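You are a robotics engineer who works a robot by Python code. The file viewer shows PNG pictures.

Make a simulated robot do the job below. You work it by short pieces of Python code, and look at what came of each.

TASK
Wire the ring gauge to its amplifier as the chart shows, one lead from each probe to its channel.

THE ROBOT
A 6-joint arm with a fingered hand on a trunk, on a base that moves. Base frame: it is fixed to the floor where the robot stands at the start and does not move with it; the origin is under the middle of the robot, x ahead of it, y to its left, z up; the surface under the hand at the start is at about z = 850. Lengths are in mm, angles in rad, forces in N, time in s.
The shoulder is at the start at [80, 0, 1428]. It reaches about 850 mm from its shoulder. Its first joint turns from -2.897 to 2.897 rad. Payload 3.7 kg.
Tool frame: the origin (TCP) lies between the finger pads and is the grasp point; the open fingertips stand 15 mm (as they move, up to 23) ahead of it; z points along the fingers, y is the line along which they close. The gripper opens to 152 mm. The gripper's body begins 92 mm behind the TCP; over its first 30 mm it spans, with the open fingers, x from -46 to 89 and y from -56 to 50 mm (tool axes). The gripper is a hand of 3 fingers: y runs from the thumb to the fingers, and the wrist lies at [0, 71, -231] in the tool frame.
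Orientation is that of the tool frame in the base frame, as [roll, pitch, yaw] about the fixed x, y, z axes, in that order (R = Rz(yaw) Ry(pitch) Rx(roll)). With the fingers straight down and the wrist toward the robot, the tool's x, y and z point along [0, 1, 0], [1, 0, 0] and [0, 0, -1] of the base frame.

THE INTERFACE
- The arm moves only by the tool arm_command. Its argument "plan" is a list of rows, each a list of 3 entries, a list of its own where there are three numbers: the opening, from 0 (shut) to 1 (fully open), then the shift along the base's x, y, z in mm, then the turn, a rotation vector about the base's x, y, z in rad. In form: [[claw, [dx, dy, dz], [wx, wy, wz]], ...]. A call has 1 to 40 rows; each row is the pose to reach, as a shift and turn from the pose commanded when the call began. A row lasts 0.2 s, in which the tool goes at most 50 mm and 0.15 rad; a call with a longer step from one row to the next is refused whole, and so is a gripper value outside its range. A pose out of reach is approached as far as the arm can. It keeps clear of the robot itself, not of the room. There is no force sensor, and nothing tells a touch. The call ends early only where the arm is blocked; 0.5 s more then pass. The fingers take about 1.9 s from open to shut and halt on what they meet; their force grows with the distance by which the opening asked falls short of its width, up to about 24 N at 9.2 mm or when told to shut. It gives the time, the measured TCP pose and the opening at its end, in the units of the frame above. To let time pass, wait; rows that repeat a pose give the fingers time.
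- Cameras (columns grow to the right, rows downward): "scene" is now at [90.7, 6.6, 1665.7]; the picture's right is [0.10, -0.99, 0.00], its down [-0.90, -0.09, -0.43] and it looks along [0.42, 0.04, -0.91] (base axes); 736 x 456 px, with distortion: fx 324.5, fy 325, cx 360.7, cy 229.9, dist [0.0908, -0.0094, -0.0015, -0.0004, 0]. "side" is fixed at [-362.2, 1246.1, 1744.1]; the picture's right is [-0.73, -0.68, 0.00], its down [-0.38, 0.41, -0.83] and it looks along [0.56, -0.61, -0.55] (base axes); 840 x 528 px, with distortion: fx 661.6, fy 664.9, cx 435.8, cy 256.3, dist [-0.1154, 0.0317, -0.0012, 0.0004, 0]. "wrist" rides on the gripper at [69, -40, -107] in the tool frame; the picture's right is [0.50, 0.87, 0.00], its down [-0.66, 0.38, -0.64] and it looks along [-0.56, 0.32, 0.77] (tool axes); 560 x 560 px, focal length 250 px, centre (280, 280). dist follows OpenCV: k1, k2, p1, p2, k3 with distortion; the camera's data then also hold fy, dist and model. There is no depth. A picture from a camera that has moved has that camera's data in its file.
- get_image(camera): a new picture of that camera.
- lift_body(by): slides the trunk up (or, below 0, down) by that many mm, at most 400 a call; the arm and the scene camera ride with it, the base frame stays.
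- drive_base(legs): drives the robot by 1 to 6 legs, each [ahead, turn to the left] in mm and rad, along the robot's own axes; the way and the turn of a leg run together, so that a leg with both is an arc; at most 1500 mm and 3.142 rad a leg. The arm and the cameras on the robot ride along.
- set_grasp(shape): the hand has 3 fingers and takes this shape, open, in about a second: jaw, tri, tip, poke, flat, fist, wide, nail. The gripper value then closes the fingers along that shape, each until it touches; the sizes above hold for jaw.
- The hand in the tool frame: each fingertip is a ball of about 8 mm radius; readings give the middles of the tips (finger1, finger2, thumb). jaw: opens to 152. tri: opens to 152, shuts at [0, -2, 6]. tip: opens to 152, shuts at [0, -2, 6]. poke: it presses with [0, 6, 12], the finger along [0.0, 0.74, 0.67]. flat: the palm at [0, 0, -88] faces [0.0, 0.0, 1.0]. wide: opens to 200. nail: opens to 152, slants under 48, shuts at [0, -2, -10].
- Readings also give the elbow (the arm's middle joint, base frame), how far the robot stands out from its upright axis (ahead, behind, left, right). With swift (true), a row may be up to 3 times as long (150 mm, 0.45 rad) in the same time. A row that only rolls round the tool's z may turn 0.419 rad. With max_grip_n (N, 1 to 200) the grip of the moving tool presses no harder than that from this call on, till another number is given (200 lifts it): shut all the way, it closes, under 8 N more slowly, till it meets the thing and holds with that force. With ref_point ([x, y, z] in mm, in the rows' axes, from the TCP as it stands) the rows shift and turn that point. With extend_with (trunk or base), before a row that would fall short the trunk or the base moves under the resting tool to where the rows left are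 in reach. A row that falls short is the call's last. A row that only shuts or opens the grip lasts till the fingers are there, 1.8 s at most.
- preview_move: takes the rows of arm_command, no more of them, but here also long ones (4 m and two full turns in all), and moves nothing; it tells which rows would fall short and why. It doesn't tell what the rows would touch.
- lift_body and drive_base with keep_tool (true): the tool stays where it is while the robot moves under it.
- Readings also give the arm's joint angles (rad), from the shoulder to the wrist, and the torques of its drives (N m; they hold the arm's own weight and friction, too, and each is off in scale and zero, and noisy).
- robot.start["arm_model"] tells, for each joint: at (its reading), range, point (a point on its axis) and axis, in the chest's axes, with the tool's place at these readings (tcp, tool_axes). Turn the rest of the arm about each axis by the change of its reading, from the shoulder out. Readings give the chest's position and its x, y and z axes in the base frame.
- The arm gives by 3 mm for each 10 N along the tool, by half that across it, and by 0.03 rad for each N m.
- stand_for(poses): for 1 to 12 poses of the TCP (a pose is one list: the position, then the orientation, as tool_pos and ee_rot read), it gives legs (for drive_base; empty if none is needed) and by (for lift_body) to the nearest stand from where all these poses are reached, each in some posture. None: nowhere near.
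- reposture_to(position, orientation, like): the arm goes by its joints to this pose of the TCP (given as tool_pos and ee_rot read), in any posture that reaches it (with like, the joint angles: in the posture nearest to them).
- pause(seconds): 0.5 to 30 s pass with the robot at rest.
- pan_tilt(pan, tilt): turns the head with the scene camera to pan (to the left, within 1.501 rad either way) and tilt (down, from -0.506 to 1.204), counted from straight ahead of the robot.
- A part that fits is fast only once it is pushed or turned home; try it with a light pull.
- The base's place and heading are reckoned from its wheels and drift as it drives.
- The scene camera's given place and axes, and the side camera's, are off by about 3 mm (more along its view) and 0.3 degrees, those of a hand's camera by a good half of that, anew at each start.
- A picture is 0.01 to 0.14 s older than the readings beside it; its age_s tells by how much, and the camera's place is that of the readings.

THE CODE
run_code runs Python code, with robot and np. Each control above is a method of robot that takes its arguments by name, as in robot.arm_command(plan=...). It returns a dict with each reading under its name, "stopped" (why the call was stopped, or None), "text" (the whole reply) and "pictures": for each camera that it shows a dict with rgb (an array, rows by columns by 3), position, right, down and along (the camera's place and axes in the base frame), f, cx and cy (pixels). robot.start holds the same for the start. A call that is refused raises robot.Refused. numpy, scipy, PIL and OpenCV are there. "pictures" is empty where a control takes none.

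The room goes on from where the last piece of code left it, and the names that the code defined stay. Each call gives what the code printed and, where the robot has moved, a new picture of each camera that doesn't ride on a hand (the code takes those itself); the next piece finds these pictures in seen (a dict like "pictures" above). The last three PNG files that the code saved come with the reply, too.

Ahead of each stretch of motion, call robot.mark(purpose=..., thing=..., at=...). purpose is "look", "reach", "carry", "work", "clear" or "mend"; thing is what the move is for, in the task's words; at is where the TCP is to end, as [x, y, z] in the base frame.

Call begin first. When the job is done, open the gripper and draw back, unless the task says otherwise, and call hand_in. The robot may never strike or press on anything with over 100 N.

Request:
begin()

```text
The code runs in /workdir/runs/start0.
clock: 0.0
tool_pos: [443.4, 403.8, 1065.1]
ee_rot: [-3.141, -0.002, 1.571]
finger_gap: 152.1
shape: jaw
fingertips: [[73.1, 42.3, 5.9], [-72.8, 42.0, 6.1], [-0.1, -84.1, 6.3]]
joint angles: [-0.75, 1.229, 0.0, 0.283, 0.504, -2.011, 0.85]
joint torques: [-0.15, 13.57, 0.89, 5.14, 0.26, -0.27, 0.23]
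elbow: [323.2, 231.2, 1348.1]
trunk travel left (down, up): [-788.0, 52.0]
robot x, y, heading: [-1.6, -0.0, -0.003]
stands out: [576.0, 268.0, 500.0, 304.0]
chest position: [-0.8, 0.7, 1426.8]
chest axes: [[1.0, 0.0, 0.0], [0.0, 1.0, -0.0001], [0.0, 0.0001, 1.0]]
head pan, tilt: [0.105, 1.131]
at 0 s; pictures: scene, side
```

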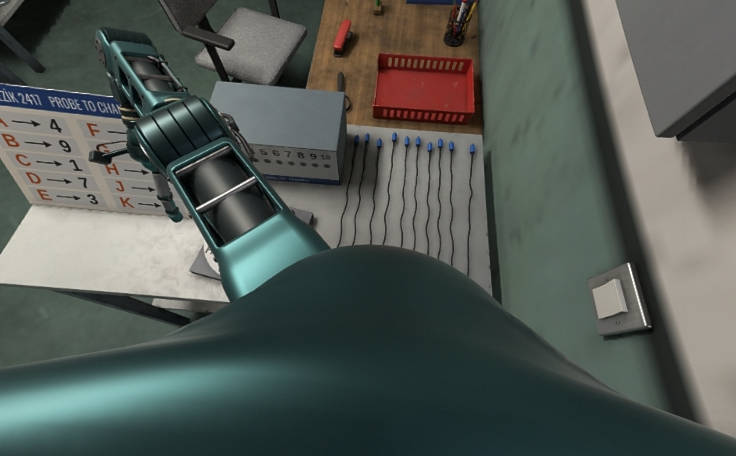

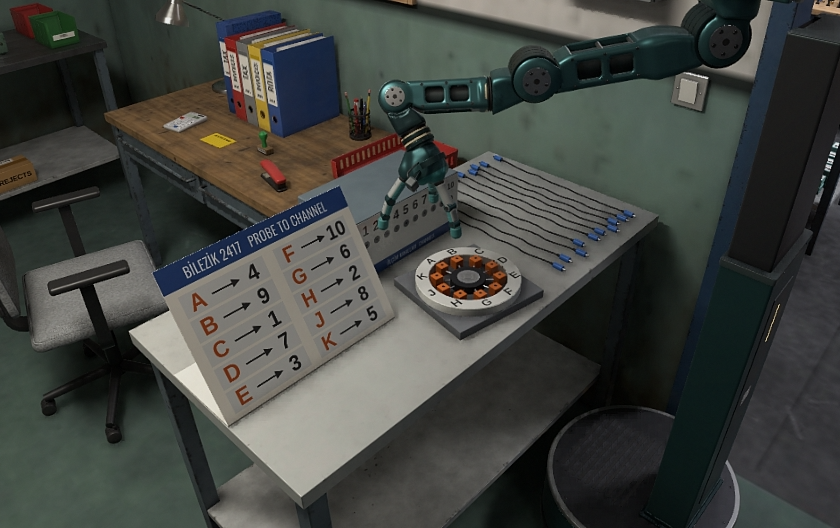

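```python
import numpy as np, cv2, json
from PIL import Image
print(robot.start.keys())
print(robot.start['arm_model'])
print(robot.start['text'])
for c in ['scene','side','wrist']:
    r=robot.get_image(camera=c)
    p=r['pictures'][c]
    print(c,{k:v for k,v in p.items() if k!='rgb'})
    im=Image.fromarray(p['rgb'])
    if c=='side':
        im=im.crop((340,120,700,360)).resize((1440,960),Image.LANCZOS)
    else:
        im=im.resize((im.width*2,im.height*2),Image.LANCZOS)
    im.save(c+'.png')
```

```text
dict_keys(['stopped', 'text', 'clock', 'tool_pos', 'ee_rot', 'finger_gap', 'shape', 'fingertips', 'joint angles', 'joint torques', 'elbow', 'trunk travel left (down, up)', 'robot x, y, heading', 'stands out', 'chest position', 'chest axes', 'head pan, tilt', 'pictures', 'arm_model'])
{'at': [-0.74979, 1.22958, 0.0, 0.28344, 0.50527, -2.0101, 0.85067], 'range': [[-2.86234, 2.86234], [-1.15192, 2.16421], [0.0, 0.0], [0.03491, 2.56563], [-2.86234, 2.86234], [-2.00713, 0.95993], [-3.00197, 3.00197]], 'point': [[80.0, -0.2, 98.3], [80.0, -0.2, 0.1], [150.6, 65.5, -34.2], [323.9, 227.0, -81.1], [383.6, 282.6, -120.9], [513.6, 403.6, -131.2], [468.6, 403.7, -184.8]], 'axis': [[0.0, 0.0001, -1.0], [0.6815, -0.7318, -0.0001], [0.0, 0.0, 0.0], [0.6815, -0.7318, -0.0001], [0.7306, 0.6804, -0.0577], [0.5759, -0.6594, -0.4833], [-0.6427, 0.0002, -0.7661]], 'slides': [False, False, False, False, False, False, False], 'tcp': [442.9, 403.7, -361.8], 'tool_axes': [[0.0001, 1.0, 0.0002], [1.0, -0.0001, 0.0001], [0.0001, 0.0002, -1.0]]}
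clock: 0.0
tool_pos: [443.4, 403.8, 1065.1]
ee_rot: [-3.141, -0.002, 1.571]
finger_gap: 152.1
shape: jaw
fingertips: [[73.1, 42.3, 5.9], [-72.8, 42.0, 6.1], [-0.1, -84.1, 6.3]]
joint angles: [-0.75, 1.229, 0.0, 0.283, 0.504, -2.011, 0.85]
joint torques: [-0.15, 13.57, 0.89, 5.14, 0.26, -0.27, 0.23]
elbow: [323.2, 231.2, 1348.1]
trunk travel left (down, up): [-788.0, 52.0]
robot x, y, heading: [-1.6, -0.0, -0.003]
stands out: [576.0, 268.0, 500.0, 304.0]
chest position: [-0.8, 0.7, 1426.8]
chest axes: [[1.0, 0.0, 0.0], [0.0, 1.0, -0.0001], [0.0, 0.0001, 1.0]]
head pan, tilt: [0.105, 1.131]
scene {'position': array([  90.7,    6.6, 1665.7]), 'right': array([ 1.042e-01, -9.946e-01,  1.000e-04]), 'down': array([-0.9001, -0.0944, -0.4254]), 'along': array([ 0.4231,  0.0442, -0.905 ]), 'f': 324.5, 'cx': 360.7, 'cy': 229.9, 'fy': 325.0, 'dist': array([ 0.0908, -0.0094, -0.0015, -0.0004,  0.    ]), 'model': 'radial', 'age_s': 0.031}
side {'position': array([-362.2, 1246.1, 1744.1]), 'right': array([-0.7349, -0.6781,  0.    ]), 'down': array([-0.3758,  0.4073, -0.8324]), 'along': array([ 0.5645, -0.6118, -0.5542]), 'f': 661.6, 'cx': 435.8, 'cy': 256.3, 'fy': 664.9, 'dist': array([-0.1154,  0.0317, -0.0012,  0.0004,  0.    ]), 'model': 'radial', 'age_s': 0.101}
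wrist {'position': array([ 403.1,  472.4, 1172.5]), 'right': array([ 8.667e-01,  4.988e-01, -6.000e-04]), 'down': array([ 0.3821, -0.663 ,  0.6438]), 'along': array([ 0.3208, -0.5581, -0.7652]), 'f': 249.9, 'cx': 280.0, 'cy': 280.0, 'age_s': 0.033}
at 0 s; pictures: scene.png, side.png, wrist.png
```

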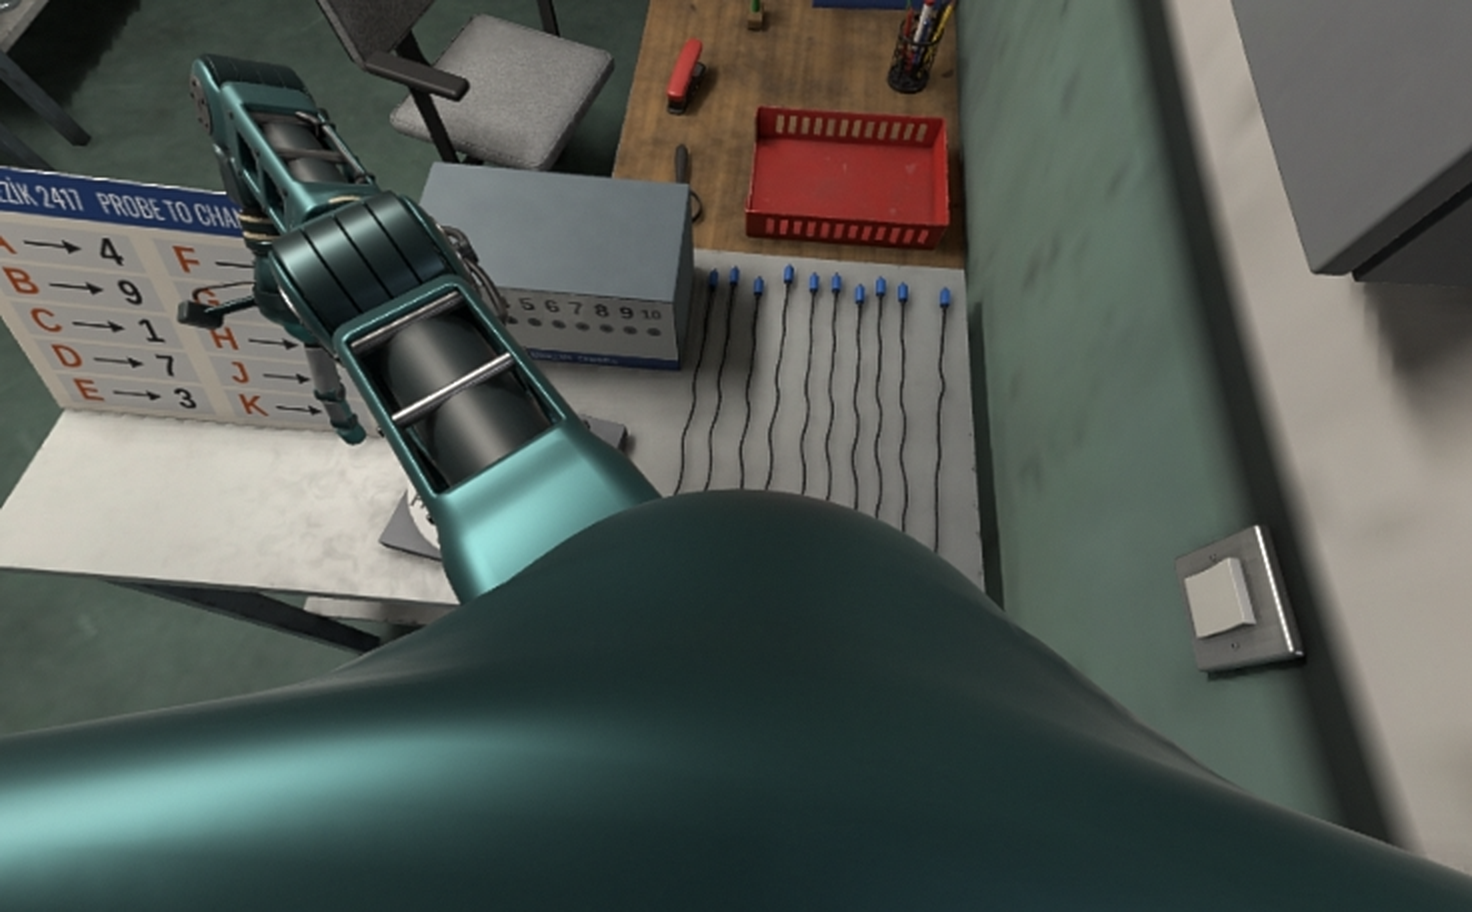

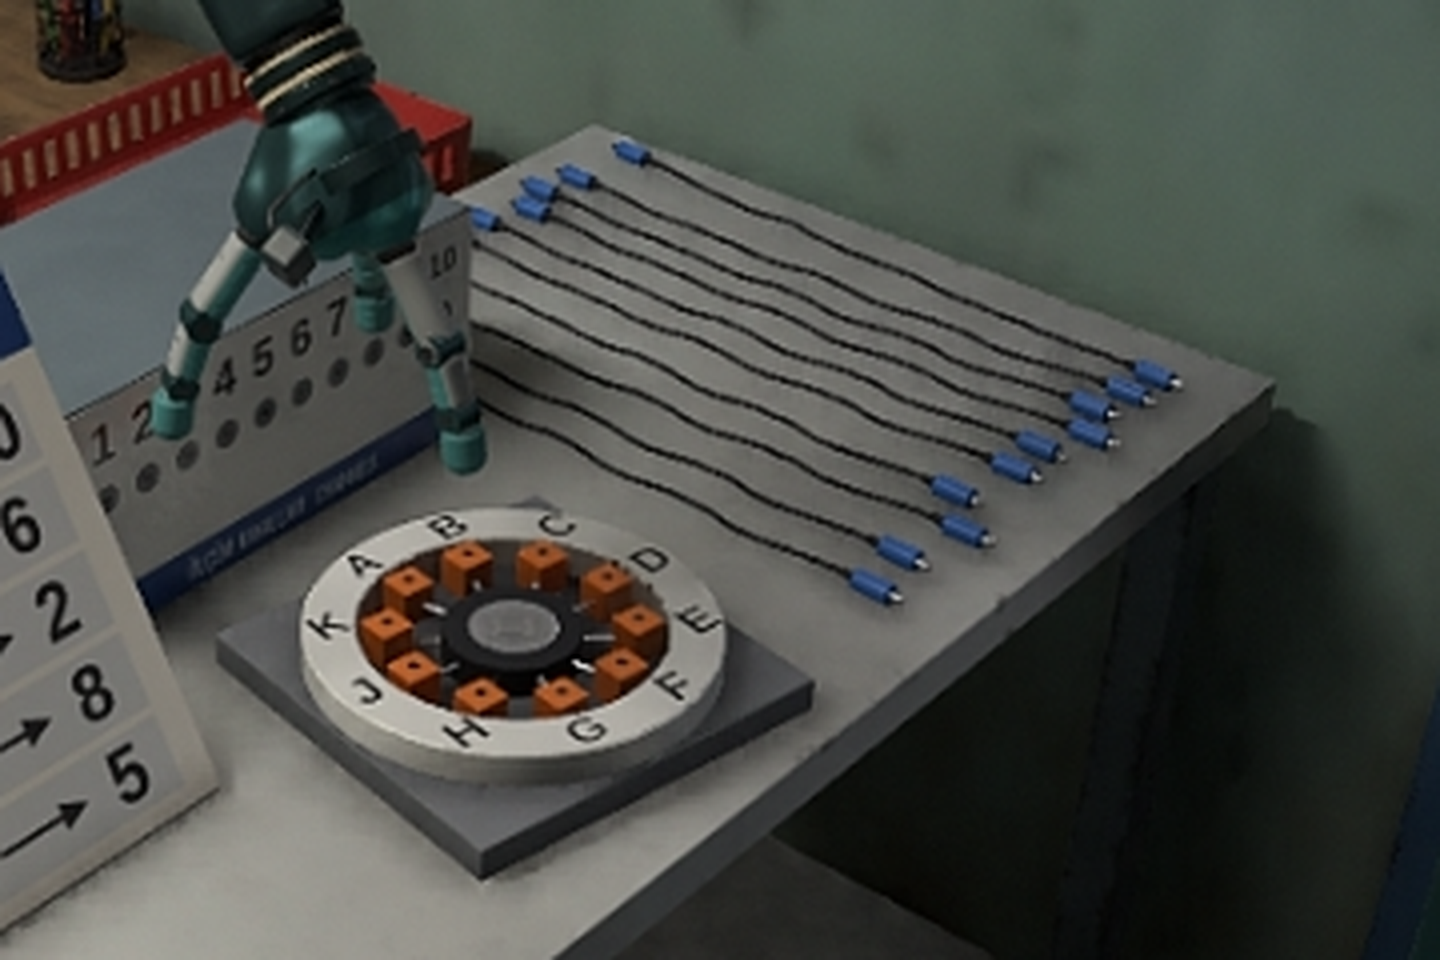

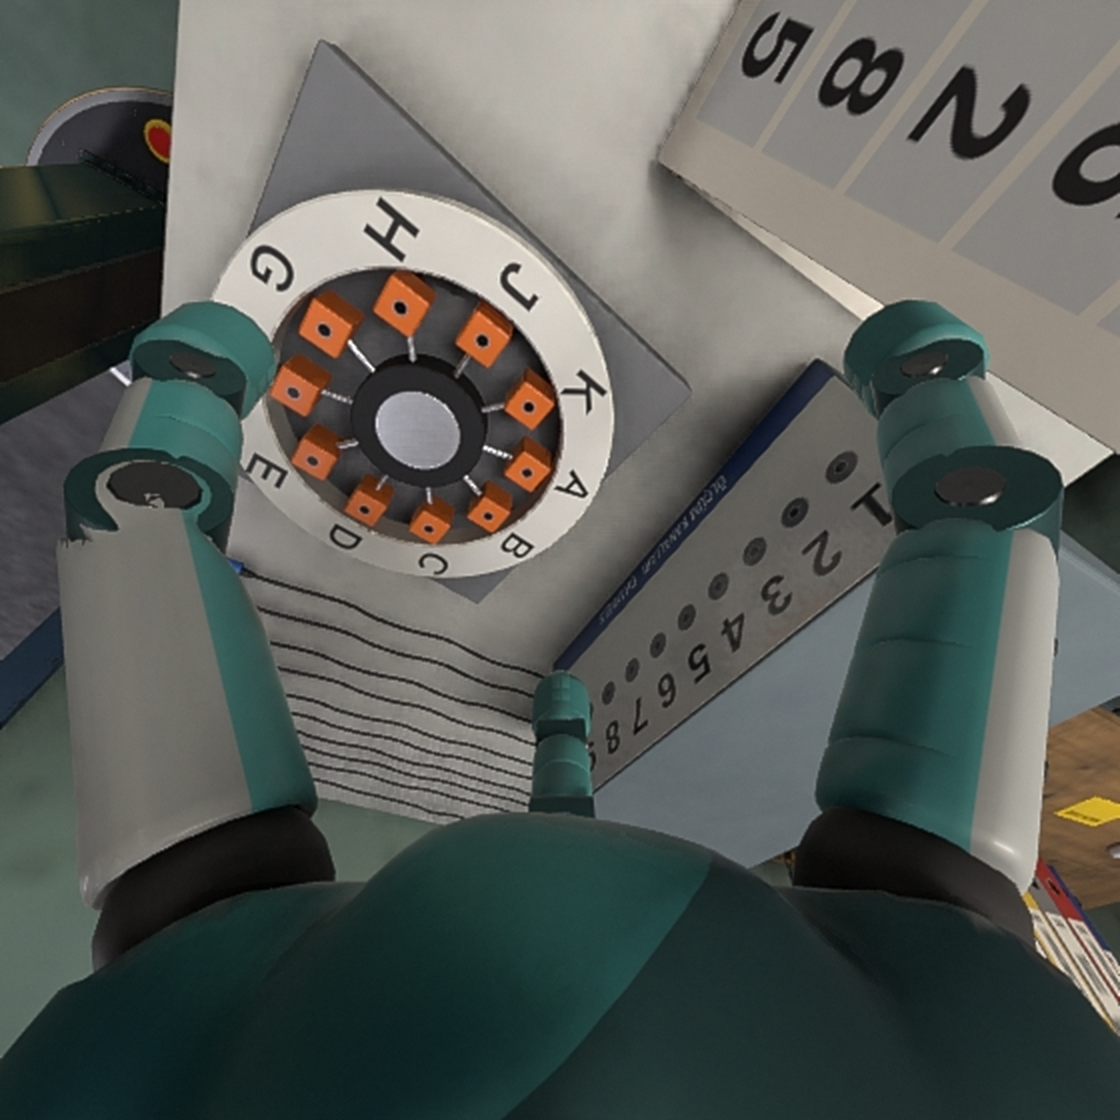

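```python
from scipy.spatial.transform import Rotation as Rot
def camK(p):
    return np.array([[p['f'],0,p['cx']],[0,p.get('fy',p['f']),p['cy']],[0,0,1.]]), np.array(p.get('dist',np.zeros(5)),float)
def camR(p):
    R=np.array([p['right'],p['down'],p['along']],float)
    u,s,vt=np.linalg.svd(R); return u@vt
def proj(p,X):
    X=np.atleast_2d(np.array(X,float)); K,d=camK(p)
    Xc=(X-p['position'])@camR(p).T
    uv,_=cv2.projectPoints(Xc,np.zeros(3),np.zeros(3),K,d)
    return uv.reshape(-1,2)
def ray(p,uv):
    K,d=camK(p)
    n=cv2.undistortPointsIter(np.array(uv,float).reshape(-1,1,2),K,d,None,None,(3,50,1e-9)).reshape(-1,2)
    v=np.c_[n,np.ones(len(n))]@camR(p)
    return v/np.linalg.norm(v,axis=1)[:,None]
def onz(p,uv,z):
    v=ray(p,uv); t=(z-p['position'][2])/v[:,2]
    return p['position']+v*t[:,None]
def tri(obs):
    A=np.zeros((3,3));b=np.zeros(3)
    for p,uv in obs:
        v=ray(p,uv)[0]; M=np.eye(3)-np.outer(v,v); A+=M;b+=M@p['position']
    X=np.linalg.solve(A,b)
    return X,[np.round(proj(p,X)[0]-np.array(uv),2) for p,uv in obs]
def crop(p,box,s,name,grid=0,pts=None):
    im=Image.fromarray(p['rgb']).crop(box); im=im.resize((im.width*s,im.height*s),Image.BICUBIC)
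    a=np.array(im)
    if grid:
        for x in range((box[0]//grid+1)*grid,box[2],grid):
            X=int((x-box[0]+0.5)*s); cv2.line(a,(X,0),(X,8),(255,255,0),1); cv2.putText(a,str(x),(X-12,20),0,0.4,(255,255,0),1)
        for y in range((box[1]//grid+1)*grid,box[3],grid):
            Y=int((y-box[1]+0.5)*s); cv2.line(a,(0,Y),(8,Y),(255,255,0),1); cv2.putText(a,str(y),(10,Y+4),0,0.4,(255,255,0),1)
    if pts is not None:
        for u,v in pts:
            cv2.drawMarker(a,(int(round((u-box[0]+0.5)*s-0.5)),int(round((v-box[1]+0.5)*s-0.5))),(0,255,0),cv2.MARKER_CROSS,9,1)
    Image.fromarray(a).save(name); return a
P0={c:robot.get_image(camera=c)['pictures'][c] for c in ['scene','side','wrist']}
crop(P0['wrist'],(100,80,330,310),5,'a.png',20)
crop(P0['wrist'],(260,160,470,420),5,'b.png',20)
crop(P0['scene'],(230,110,500,290),5,'c.png',20)
np.set_printoptions(precision=2,suppress=True,linewidth=160)
```

```text
at 0 s; pictures: a.png, b.png, c.png
```

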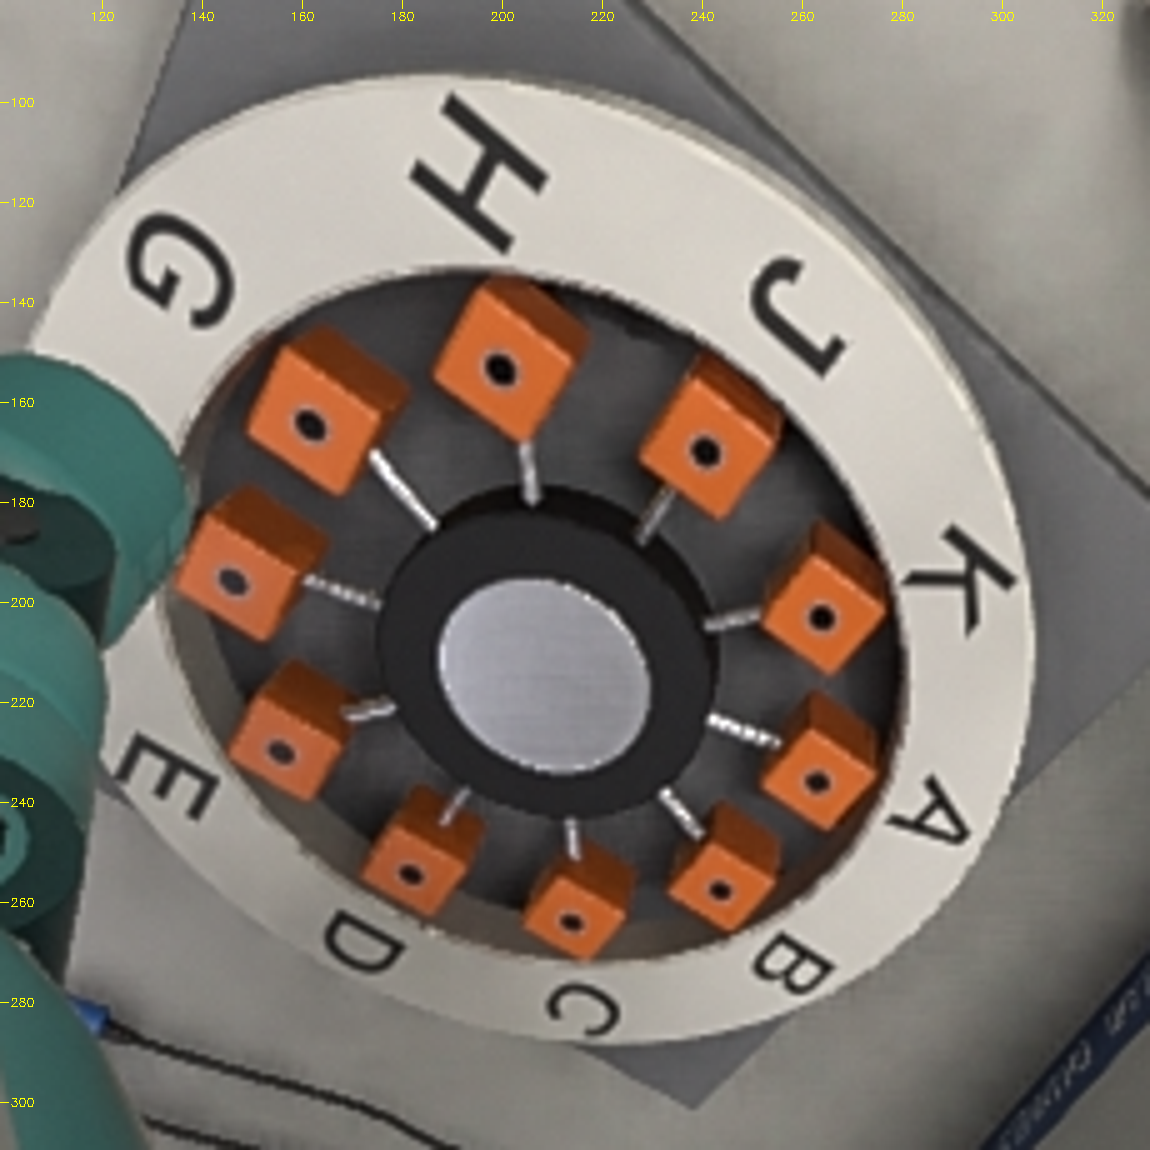

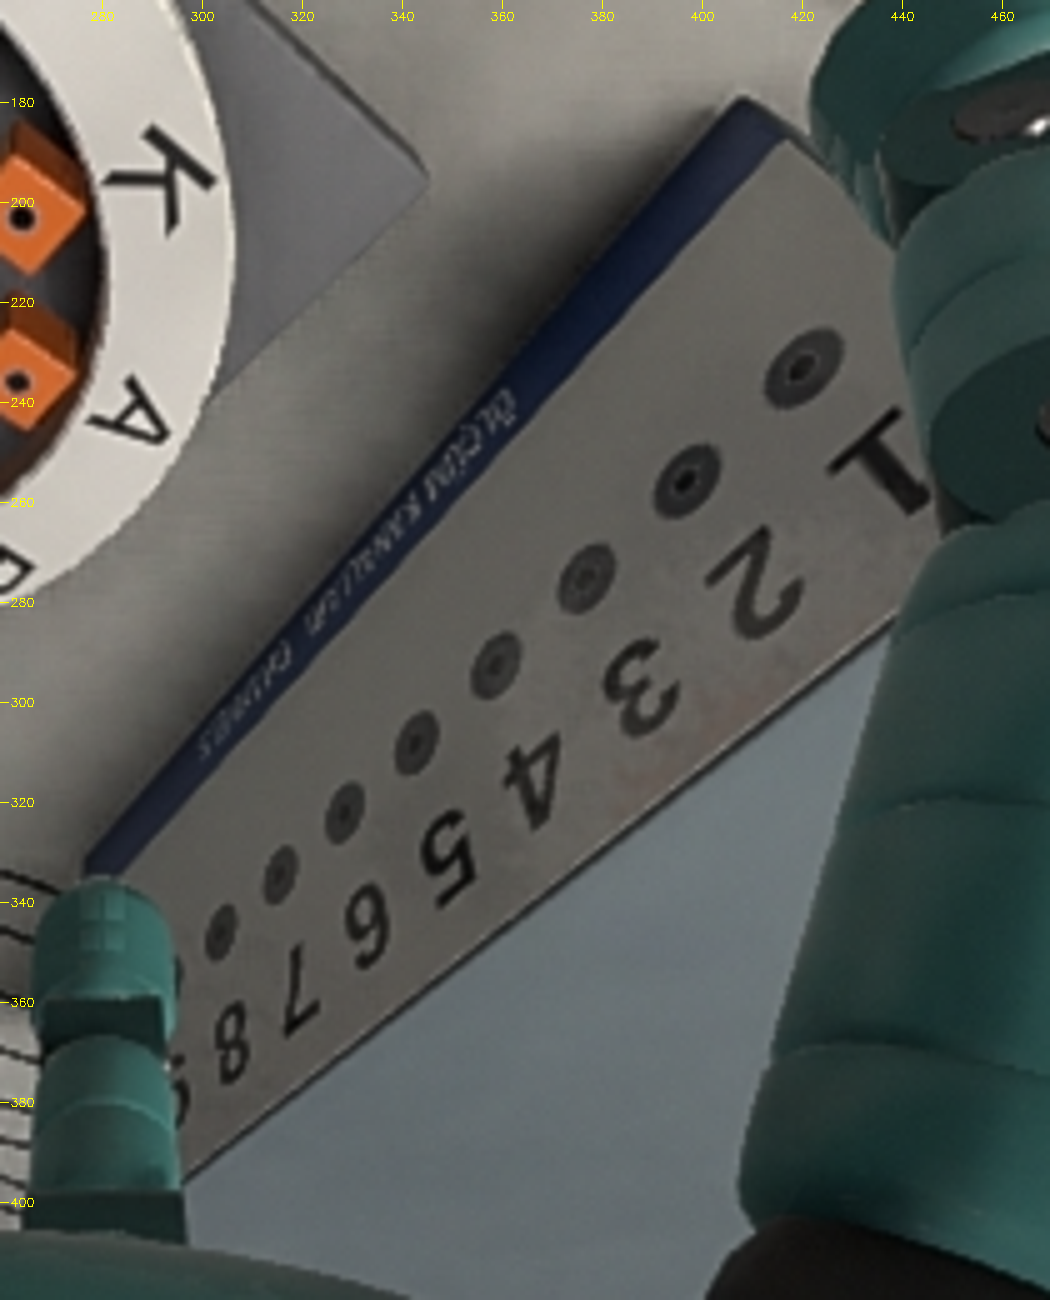

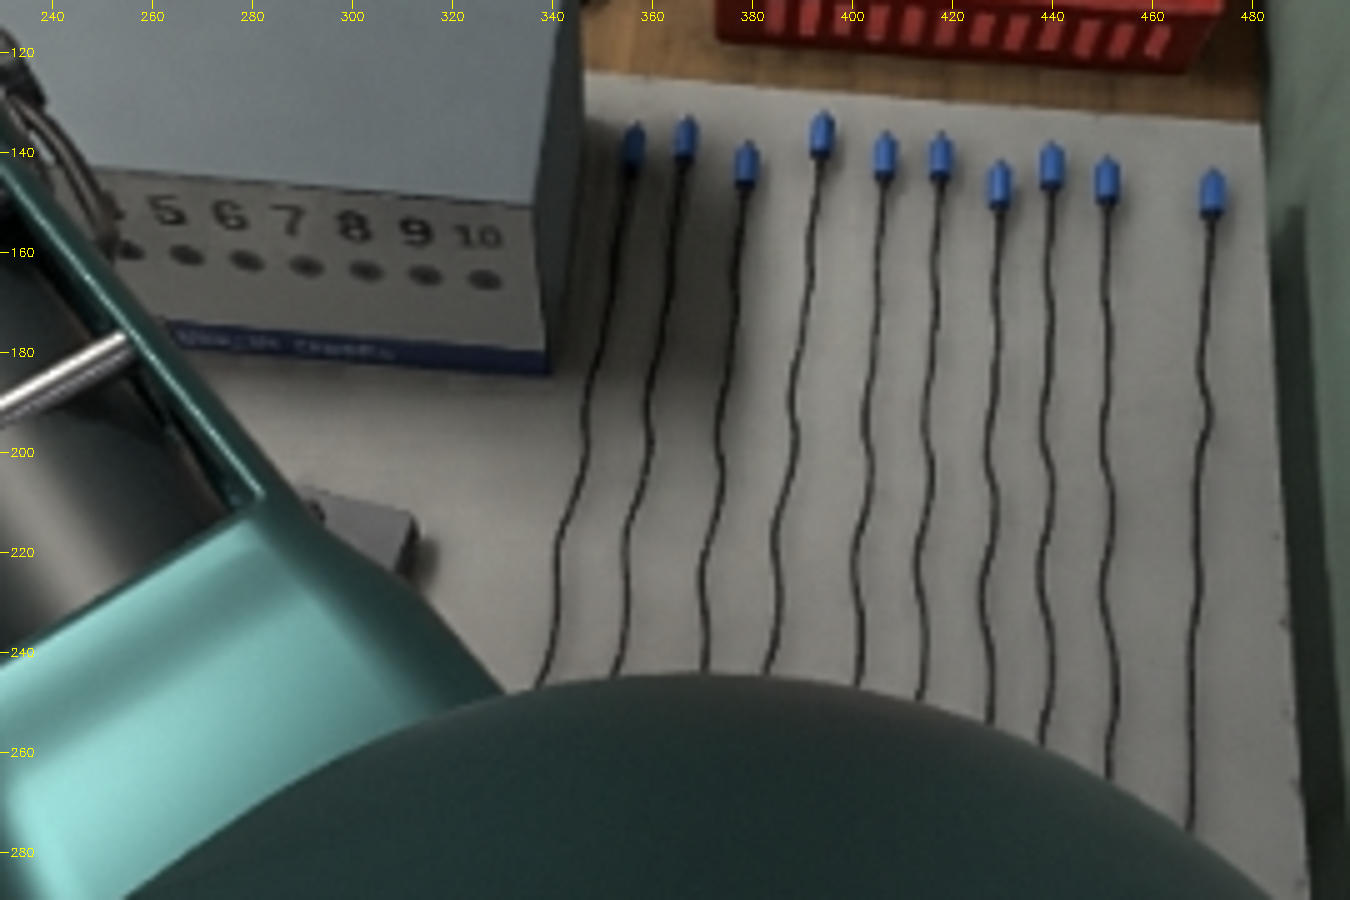

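```python
crop(P0['side'],(385,230,545,345),8,'a.png',10)
crop(P0['side'],(340,160,480,290),8,'b.png',10)
crop(P0['side'],(450,140,670,290),6,'c.png',10)
```

```text
at 0 s; pictures: a.png, b.png, c.png
```

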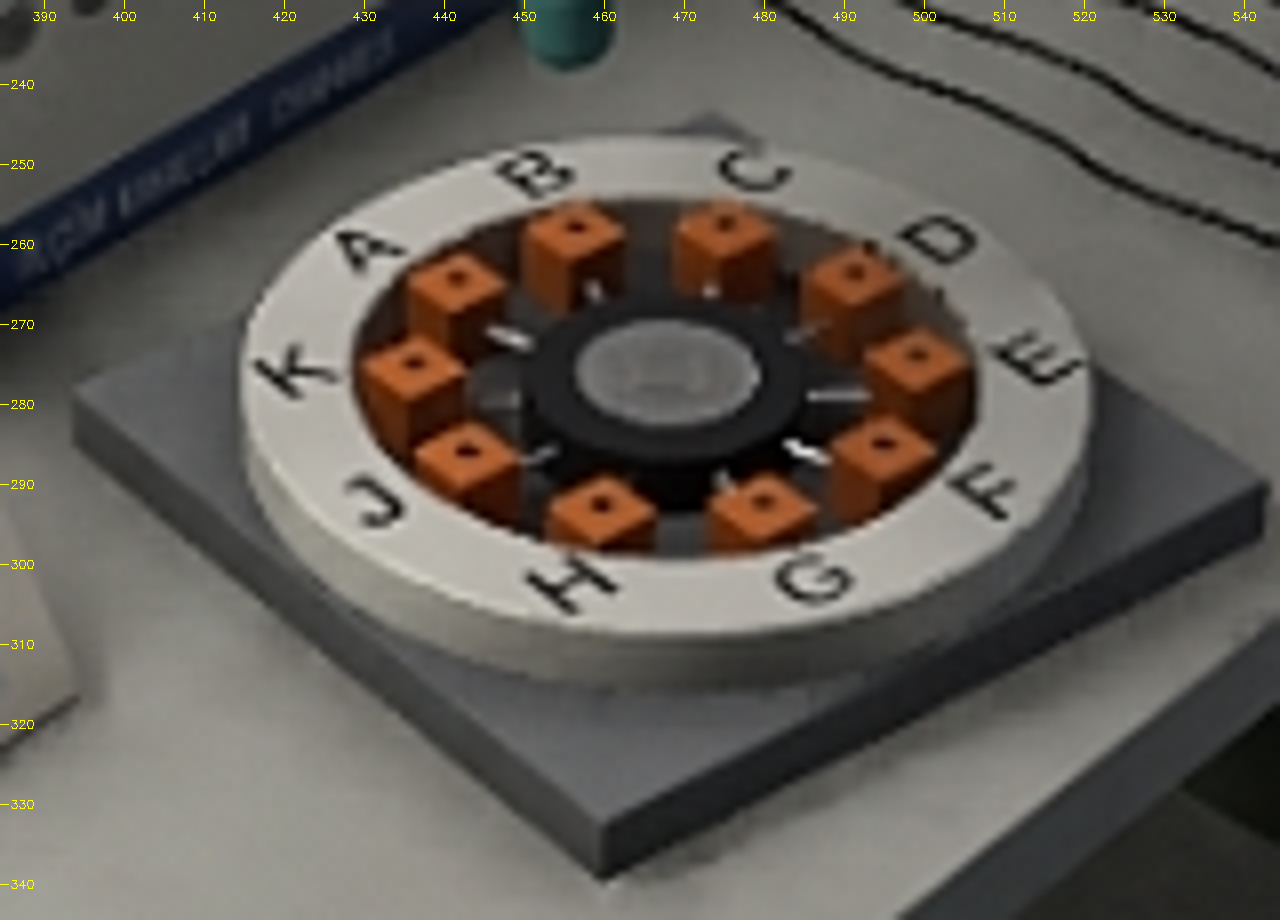

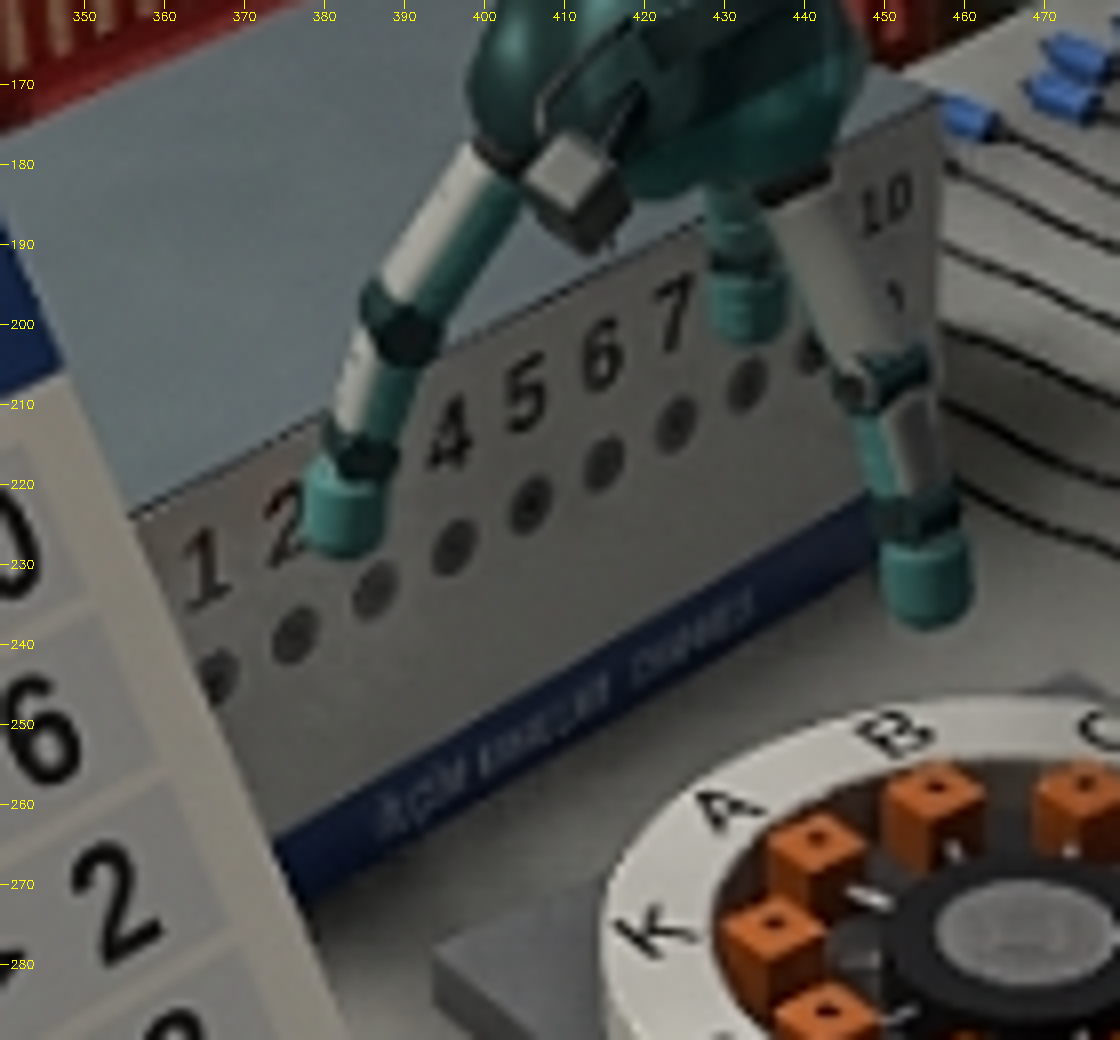

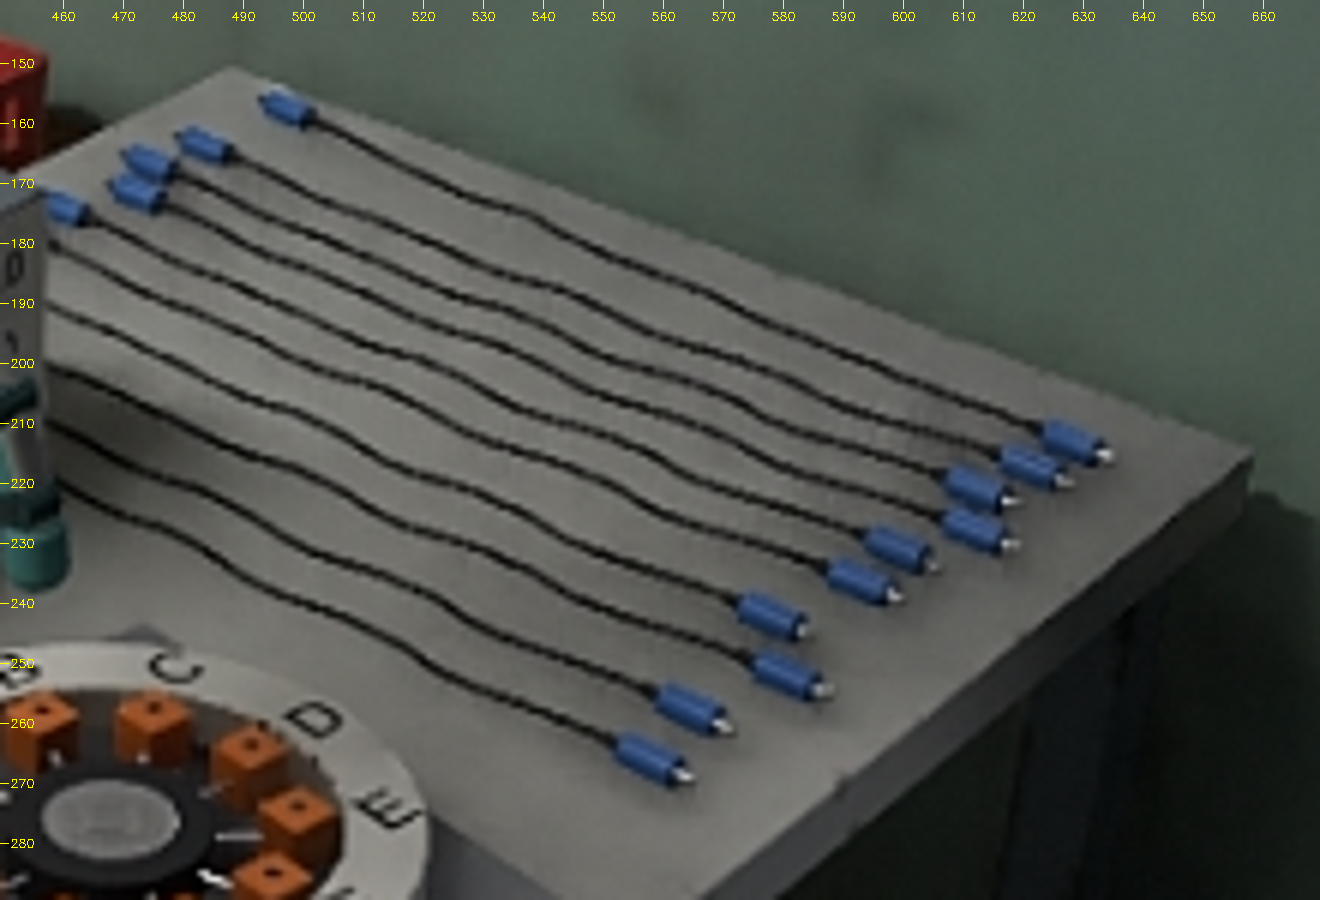

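```python
def c2p(box,s,X,Y): return (box[0]+(X+0.5)/s-0.5, box[1]+(Y+0.5)/s-0.5)
wa=dict(A=(817,781),B=(720,889),C=(571,921),D=(410,874),E=(281,751),F=(232,580),G=(310,425),H=(500,370),J=(706,452),K=(821,617))
sa=dict(A=(457,277),B=(576,226),C=(725,223),D=(856,272),E=(917,355),F=(884,443),G=(763,501),H=(602,504),J=(468,451),K=(414,362))
probe0={}
for k in wa:
    X,e=tri([(P0['wrist'],c2p((100,80),5,*wa[k])),(P0['side'],c2p((385,230),8,*sa[k]))]); probe0[k]=X; print(k,X,e)
wb={1:(803,368),2:(687,481),3:(587,578),4:(496,665),5:(417,743),6:(344,812),7:(280,874),8:(221,932)}
sb={2:(294,635),3:(374,590),4:(454,547),5:(530,505),6:(603,464),7:(675,424),8:(747,385)}
sc={5:(186,255),6:(246,260),7:(306,265),8:(365,270),9:(425,275),10:(485,280)}
ch0={}
for k in range(2,9):
    o=[(P0['wrist'],c2p((260,160),5,*wb[k])),(P0['side'],c2p((340,160),8,*sb[k]))]
    if k in sc: o.append((P0['scene'],c2p((230,110),5,*sc[k])))
    X,e=tri(o); ch0[k]=X; print(k,X,e)
# far plugs
fs={10:(288,108),9:(205,146),8:(150,162),7:(138,193)}
fc={1:(634,148),2:(686,141),3:(747,166),4:(822,137),5:(885,156),6:(941,157),7:(1000,186),8:(1052,167),9:(1107,182),10:(1212,194)}
for k in fs:
    print(k,tri([(P0['side'],c2p((450,140),6,*fs[k])),(P0['scene'],c2p((230,110),5,*fc[k]))]))
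print('far'); 
for k in fc: print(k,onz(P0['scene'],c2p((230,110),5,*fc[k]),856))
ns={1:(648,759),2:(688,708),3:(785,675),4:(770,616),5:(860,583),6:(897,549),7:(974,529),8:(976,488),9:(1030,467),10:(1070,442)}
for k in ns: print(k,onz(P0['side'],c2p((450,140),6,*ns[k]),856))
print('table corner',tri([(P0['side'],c2p((450,140),6,232,67)),(P0['scene'],c2p((230,110),5,1260,124))]))
print('near corner',onz(P0['side'],c2p((450,140),6,1252,457),850), onz(P0['side'],(305,495),850),onz(P0['side'],(131,332),850))
print('amp top right',tri([(P0['side'],c2p((340,160),8,940,97)),(P0['scene'],c2p((230,110),5,533,205))]))
print('amp bottom right',onz(P0['scene'],c2p((230,110),5,550,375),850))
print('plate corners',tri([(P0['side'],c2p((385,230),8,73,398)),(P0['wrist'],c2p((260,160),5,430,178))]),tri([(P0['side'],c2p((385,230),8,712,113)),(P0['wrist'],c2p((100,80),5,694,1108)),(P0['scene'],c2p((230,110),5,413,512))]))
print('chart',onz(P0['side'],(394,317),850),onz(P0['side'],(228,426),850),onz(P0['wrist'],(330,80),850))
```

```text
A [464.05 328.02 901.47] [array([ 1.53, -0.87]), array([ 0.9 , -0.34])]
B [456.23 286.83 902.17] [array([ 1.01, -0.82]), array([ 0.63, -0.39])]
C [425.69 257.56 902.67] [array([ 0.71, -0.76]), array([ 0.45, -0.4 ])]
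D [384.03 249.71 901.09] [array([ 0.65, -0.76]), array([ 0.4 , -0.41])]
E [346.79 269.09 900.27] [array([ 0.72, -0.79]), array([ 0.41, -0.41])]
F [328.06 307.   899.89] [array([ 0.96, -0.9 ]), array([ 0.51, -0.43])]
G [335.64 348.65 899.49] [array([ 1.37, -1.08]), array([ 0.7 , -0.45])]
H [366.35 378.17 899.05] [array([ 1.75, -1.13]), array([ 0.89, -0.4 ])]
J [408.76 384.24 898.45] [array([ 1.9, -1. ]), array([ 0.99, -0.31])]
K [445.99 365.18 900.  ] [array([ 1.89, -0.91]), array([ 1.03, -0.28])]
2 [599.03 400.41 941.55] [array([2.73, 0.9 ]), array([1.08, 0.74])]
3 [598.3  369.32 942.98] [array([2.6 , 0.72]), array([1.14, 0.63])]
4 [596.86 338.31 944.61] [array([2.4 , 0.42]), array([1.16, 0.45])]
5 [595.97 310.15 949.85] [array([3.84, 1.16]), array([ 0.41, -0.68]), array([0.33, 2.01])]
6 [596.56 278.49 949.7 ] [array([3.71, 1.3 ]), array([ 0.49, -0.61]), array([0.22, 2.  ])]
7 [597.35 246.76 949.4 ] [array([3.33, 1.42]), array([ 0.44, -0.53]), array([0.13, 1.96])]
8 [597.48 215.16 949.75] [array([2.93, 1.34]), array([ 0.32, -0.57]), array([0.09, 1.96])]
10 (array([ 770.65, -262.74,  862.88]), [array([-0.48, -0.44]), array([0.06, 0.68])])
9 (array([ 775.26, -200.45,  861.72]), [array([-0.48, -0.46]), array([0.06, 0.68])])
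8 (array([ 783.79, -167.1 ,  861.79]), [array([-0.46, -0.46]), array([0.06, 0.66])])
7 (array([ 765.66, -135.75,  862.21]), [array([-0.54, -0.52]), array([0.07, 0.75])])
far
1 [[780.71  92.36 856.  ]]
2 [[789.61  60.37 856.  ]]
3 [[774.02  20.51 856.  ]]
4 [[801.38 -24.62 856.  ]]
5 [[790.29 -64.79 856.  ]]
6 [[792.81 -99.56 856.  ]]
7 [[ 773.74 -136.55  856.  ]]
8 [[ 791.32 -168.14  856.  ]]
9 [[ 782.73 -201.75  856.  ]]
10 [[ 779.07 -264.94  856.  ]]
1 [[301.11 100.09 856.  ]]
2 [[309.59  58.68 856.  ]]
3 [[293.63  11.08 856.  ]]
4 [[322.67 -23.12 856.  ]]
5 [[308.46 -71.68 856.  ]]
6 [[ 311.24 -106.64  856.  ]]
7 [[ 295.03 -144.29  856.  ]]
8 [[ 312.26 -175.83  856.  ]]
9 [[ 303.69 -208.85  856.  ]]
10 [[ 301.44 -241.37  856.  ]]
table corner (array([ 834.2, -296. ,  855. ]), [array([-0.45, -0.45]), array([0.04, 0.68])])
near corner [[ 237.56 -296.91  850.  ]] [[236.09 907.41 850.  ]] [[828.88 912.6  850.  ]]
amp top right (array([ 605.64,  121.63, 1010.15]), [array([-0.64, -0.66]), array([0.16, 0.94])])
amp bottom right [[612.81 124.08 850.  ]]
plate corners (array([535.14, 411.12, 867.25]), [array([1.1 , 0.22]), array([ 2.12, -0.15])]) (array([493.59, 182.95, 877.2 ]), [array([-0.06, -0.99]), array([2.13, 0.63]), array([-0.2 ,  1.87])])
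chart [[455.74 492.03 850.  ]] [[451.91 911.75 850.  ]] [[450.55 490.6  850.  ]]
at 0 s; pictures: none, as the robot has not moved
```

```python
import time
AM=robot.start['arm_model']
JI=[0,1,3,4,5,6]
Jp=np.array(AM['point'])[JI]; Ja=np.array(AM['axis'])[JI]; Ja=Ja/np.linalg.norm(Ja,axis=1)[:,None]
Jq0=np.array(AM['at'])[JI]; Jr=np.array(AM['range'])[JI]
T0p=np.array(AM['tcp']); T0R=np.array(AM['tool_axes']).T
def fk(q,chest,full=False):
    R=np.eye(3); t=np.zeros(3); pts=[];axs=[]
    for i in range(6):
        pts.append(R@Jp[i]+t+chest); axs.append(R@Ja[i])
        Ri=Rot.from_rotvec(Ja[i]*(q[i]-Jq0[i])).as_matrix()
        t=R@(Jp[i]-Ri@Jp[i])+t; R=R@Ri
    if full: return R@T0p+t+chest,R@T0R,np.array(pts),np.array(axs)
    return R@T0p+t+chest,R@T0R
def ik(p,R,chest,q0,lim=True,it=60):
    q=np.array(q0,float)
    for _ in range(it):
        pp,RR,pts,axs=fk(q,chest,True)
        e=np.r_[p-pp,200*Rot.from_matrix(R@RR.T).as_rotvec()]
        if np.linalg.norm(e)<0.05: break
        J=np.r_[np.cross(axs,pp-pts).T,200*axs.T]
        dq=np.linalg.solve(J.T@J+25*np.eye(6),J.T@e)
        m=np.abs(dq).max()
        if m>0.4: dq*=0.4/m
        q=q+dq
        if lim: q=np.clip(q,Jr[:,0],Jr[:,1])
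    return q,np.linalg.norm(e)
def unit(v): v=np.array(v,float); return v/np.linalg.norm(v)
FANG={'f1':30,'f2':150,'th':270}
def toolR(a,u,th,top):
    # a: plug axis toward pin; u: side of plug on which the third finger lies; th: angle between tool z and a
    a=unit(a); u=unit(np.array(u,float)-a*np.dot(a,u)); th=np.radians(th)
    z=np.cos(th)*a-np.sin(th)*u; t=np.sin(th)*a+np.cos(th)*u
    B=np.c_[t,np.cross(z,t),z]
    return B@Rot.from_euler('z',-FANG[top],degrees=True).as_matrix()
def allik(p,R,chest,n=12):
    rng=np.random.default_rng(0); out=[]
    for i in range(n):
        q0=np.array([-np.arctan2(p[1],p[0]-80),1.0,1.2,rng.uniform(-2.8,2.8),rng.uniform(-1.8,0.8),rng.uniform(-3,3)])
        q,e=ik(p,R,chest,q0)
        if e<0.5 and not any(np.abs(q-o).max()<0.05 for o in out): out.append(q)
    return out
Z=np.array([0,0,1.])
for cz in [1330,1230,1150]:
    ch=np.array([-0.8,0.7,cz]); print('chest',cz)
    for nm,p,a,u in [('near1',(305,100,858),(-1,0,0),Z),('near9',(305,-209,858),(-1,0,0),Z),('far2',(785,60,858),(1,0,0),Z),('far9',(780,-201,858),(1,0,0),Z),
                     ('ch1',(578,432,948),(1,0,0),(0,-.4,1)),('ch10',(578,149,948),(1,0,0),(0,-.4,1)),
                     ('prA h-x',(464,328,922),-Z,(-1,0,0)),('prA h-y',(464,328,922),-Z,(0,-1,0)),('prF h-x',(328,307,922),-Z,(-1,0,0)),('prF h-y',(328,307,922),-Z,(0,-1,0))]:
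        for top in ['f1','th']:
            print('  ',nm,top,allik(np.array(p,float),toolR(a,u,33,top),ch,6))
```

```text
chest 1330
   near1 f1 []
   near1 th []
   near9 f1 [array([ 0.36,  0.39,  1.25, -0.8 , -1.87, -2.92])]
   near9 th []
   far2 f1 []
   far2 th []
   far9 f1 []
   far9 th []
   ch1 f1 [array([-0.77,  0.49,  1.31,  0.35, -0.71,  1.5 ]), array([-0.77,  0.49,  1.31, -2.79,  0.71, -1.64])]
   ch1 th [array([-0.99,  0.64,  0.81, -1.77, -1.06, -0.98])]
   ch10 f1 [array([-0.1 ,  0.11,  1.88,  0.86, -1.24,  1.  ])]
   ch10 th [array([-0.43, -0.01,  1.8 , -1.41, -0.48, -1.43]), array([-0.43, -0.01,  1.8 ,  1.73,  0.48,  1.71])]
   prA h-x f1 [array([-1.04,  0.49,  1.4 , -1.14, -1.85, -1.24])]
   prA h-x th []
   prA h-y f1 [array([-0.49,  0.25,  1.8 ,  0.41, -1.03, -2.99])]
   prA h-y th []
   prF h-x f1 []
   prF h-x th []
   prF h-y f1 [array([-0.68, -0.1 ,  2.23,  0.21, -1.06, -2.78])]
   prF h-y th []
chest 1230
   near1 f1 []
   near1 th []
   near9 f1 []
   near9 th []
   far2 f1 [array([ 0.  ,  0.79,  0.9 ,  0.65, -1.18,  0.64])]
   far2 th [array([-0.12,  0.58,  0.97, -2.42, -0.19, -0.73]), array([-0.12,  0.58,  0.97,  0.72,  0.19,  2.41])]
   far9 f1 []
   far9 th [array([ 0.41,  0.75,  0.64, -0.95,  0.5 , -2.21]), array([ 0.41,  0.75,  0.64,  2.19, -0.5 ,  0.94])]
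   ch1 f1 [array([-0.77,  0.57,  1.56,  0.27, -1.03,  1.63])]
   ch1 th [array([-0.99,  0.61,  1.23, -1.54, -1.03, -1.44])]
   ch10 f1 [array([-0.1 ,  0.25,  2.11,  0.81, -1.49,  1.28])]
   ch10 th [array([-0.43,  0.07,  2.1 , -0.85, -0.65, -2.08]), array([-0.43,  0.07,  2.1 ,  2.29,  0.65,  1.06])]
   prA h-x f1 [array([-1.04,  0.6 ,  1.62, -1.24, -1.97, -1.55])]
   prA h-x th []
   prA h-y f1 [array([-0.49,  0.39,  2.  ,  0.36, -1.36, -2.85])]
   prA h-y th []
   prF h-x f1 []
   prF h-x th []
   prF h-y f1 [array([-0.68,  0.11,  2.47,  0.19, -1.5 , -2.69])]
   prF h-y th []
chest 1150
   near1 f1 []
   near1 th []
   near9 f1 []
   near9 th []
   far2 f1 [array([ 0.  ,  0.83,  1.13,  0.6 , -1.4 ,  0.8 ])]
   far2 th [array([-0.12,  0.58,  1.28, -0.65, -0.2 , -2.51]), array([-0.12,  0.58,  1.28,  2.49,  0.2 ,  0.63])]
   far9 f1 [array([ 0.46,  1.16,  0.43,  0.8 , -1.41,  0.21])]
   far9 th [array([ 0.41,  0.7 ,  1.05, -1.68,  0.41, -1.4 ]), array([ 0.41,  0.7 ,  1.05,  1.46, -0.41,  1.74])]
   ch1 f1 [array([-0.77,  0.69,  1.67,  0.24, -1.25,  1.69])]
   ch1 th [array([-0.99,  0.68,  1.41, -1.39, -1.05, -1.73])]
   ch10 f1 [array([-0.1 ,  0.43,  2.23,  0.81, -1.7 ,  1.49])]
   ch10 th [array([-0.43,  0.21,  2.27, -0.63, -0.89, -2.39]), array([-0.43,  0.21,  2.27,  2.51,  0.89,  0.75])]
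   prA h-x f1 []
   prA h-x th []
   prA h-y f1 [array([-0.49,  0.57,  2.09,  0.35, -1.6 , -2.76])]
   prA h-y th []
   prF h-x f1 []
   prF h-x th []
   prF h-y f1 []
   prF h-y th []
at 0 s; pictures: none, as the robot has not moved
```

```python
crop(P0['wrist'],(20,135,160,290),7,'a.png',20)
crop(P0['side'],(360,60,480,250),6,'b.png',10)
crop(P0['side'],(140,170,420,440),4,'c.png',20)
```

```text
at 0 s; pictures: a.png, b.png, c.png
```

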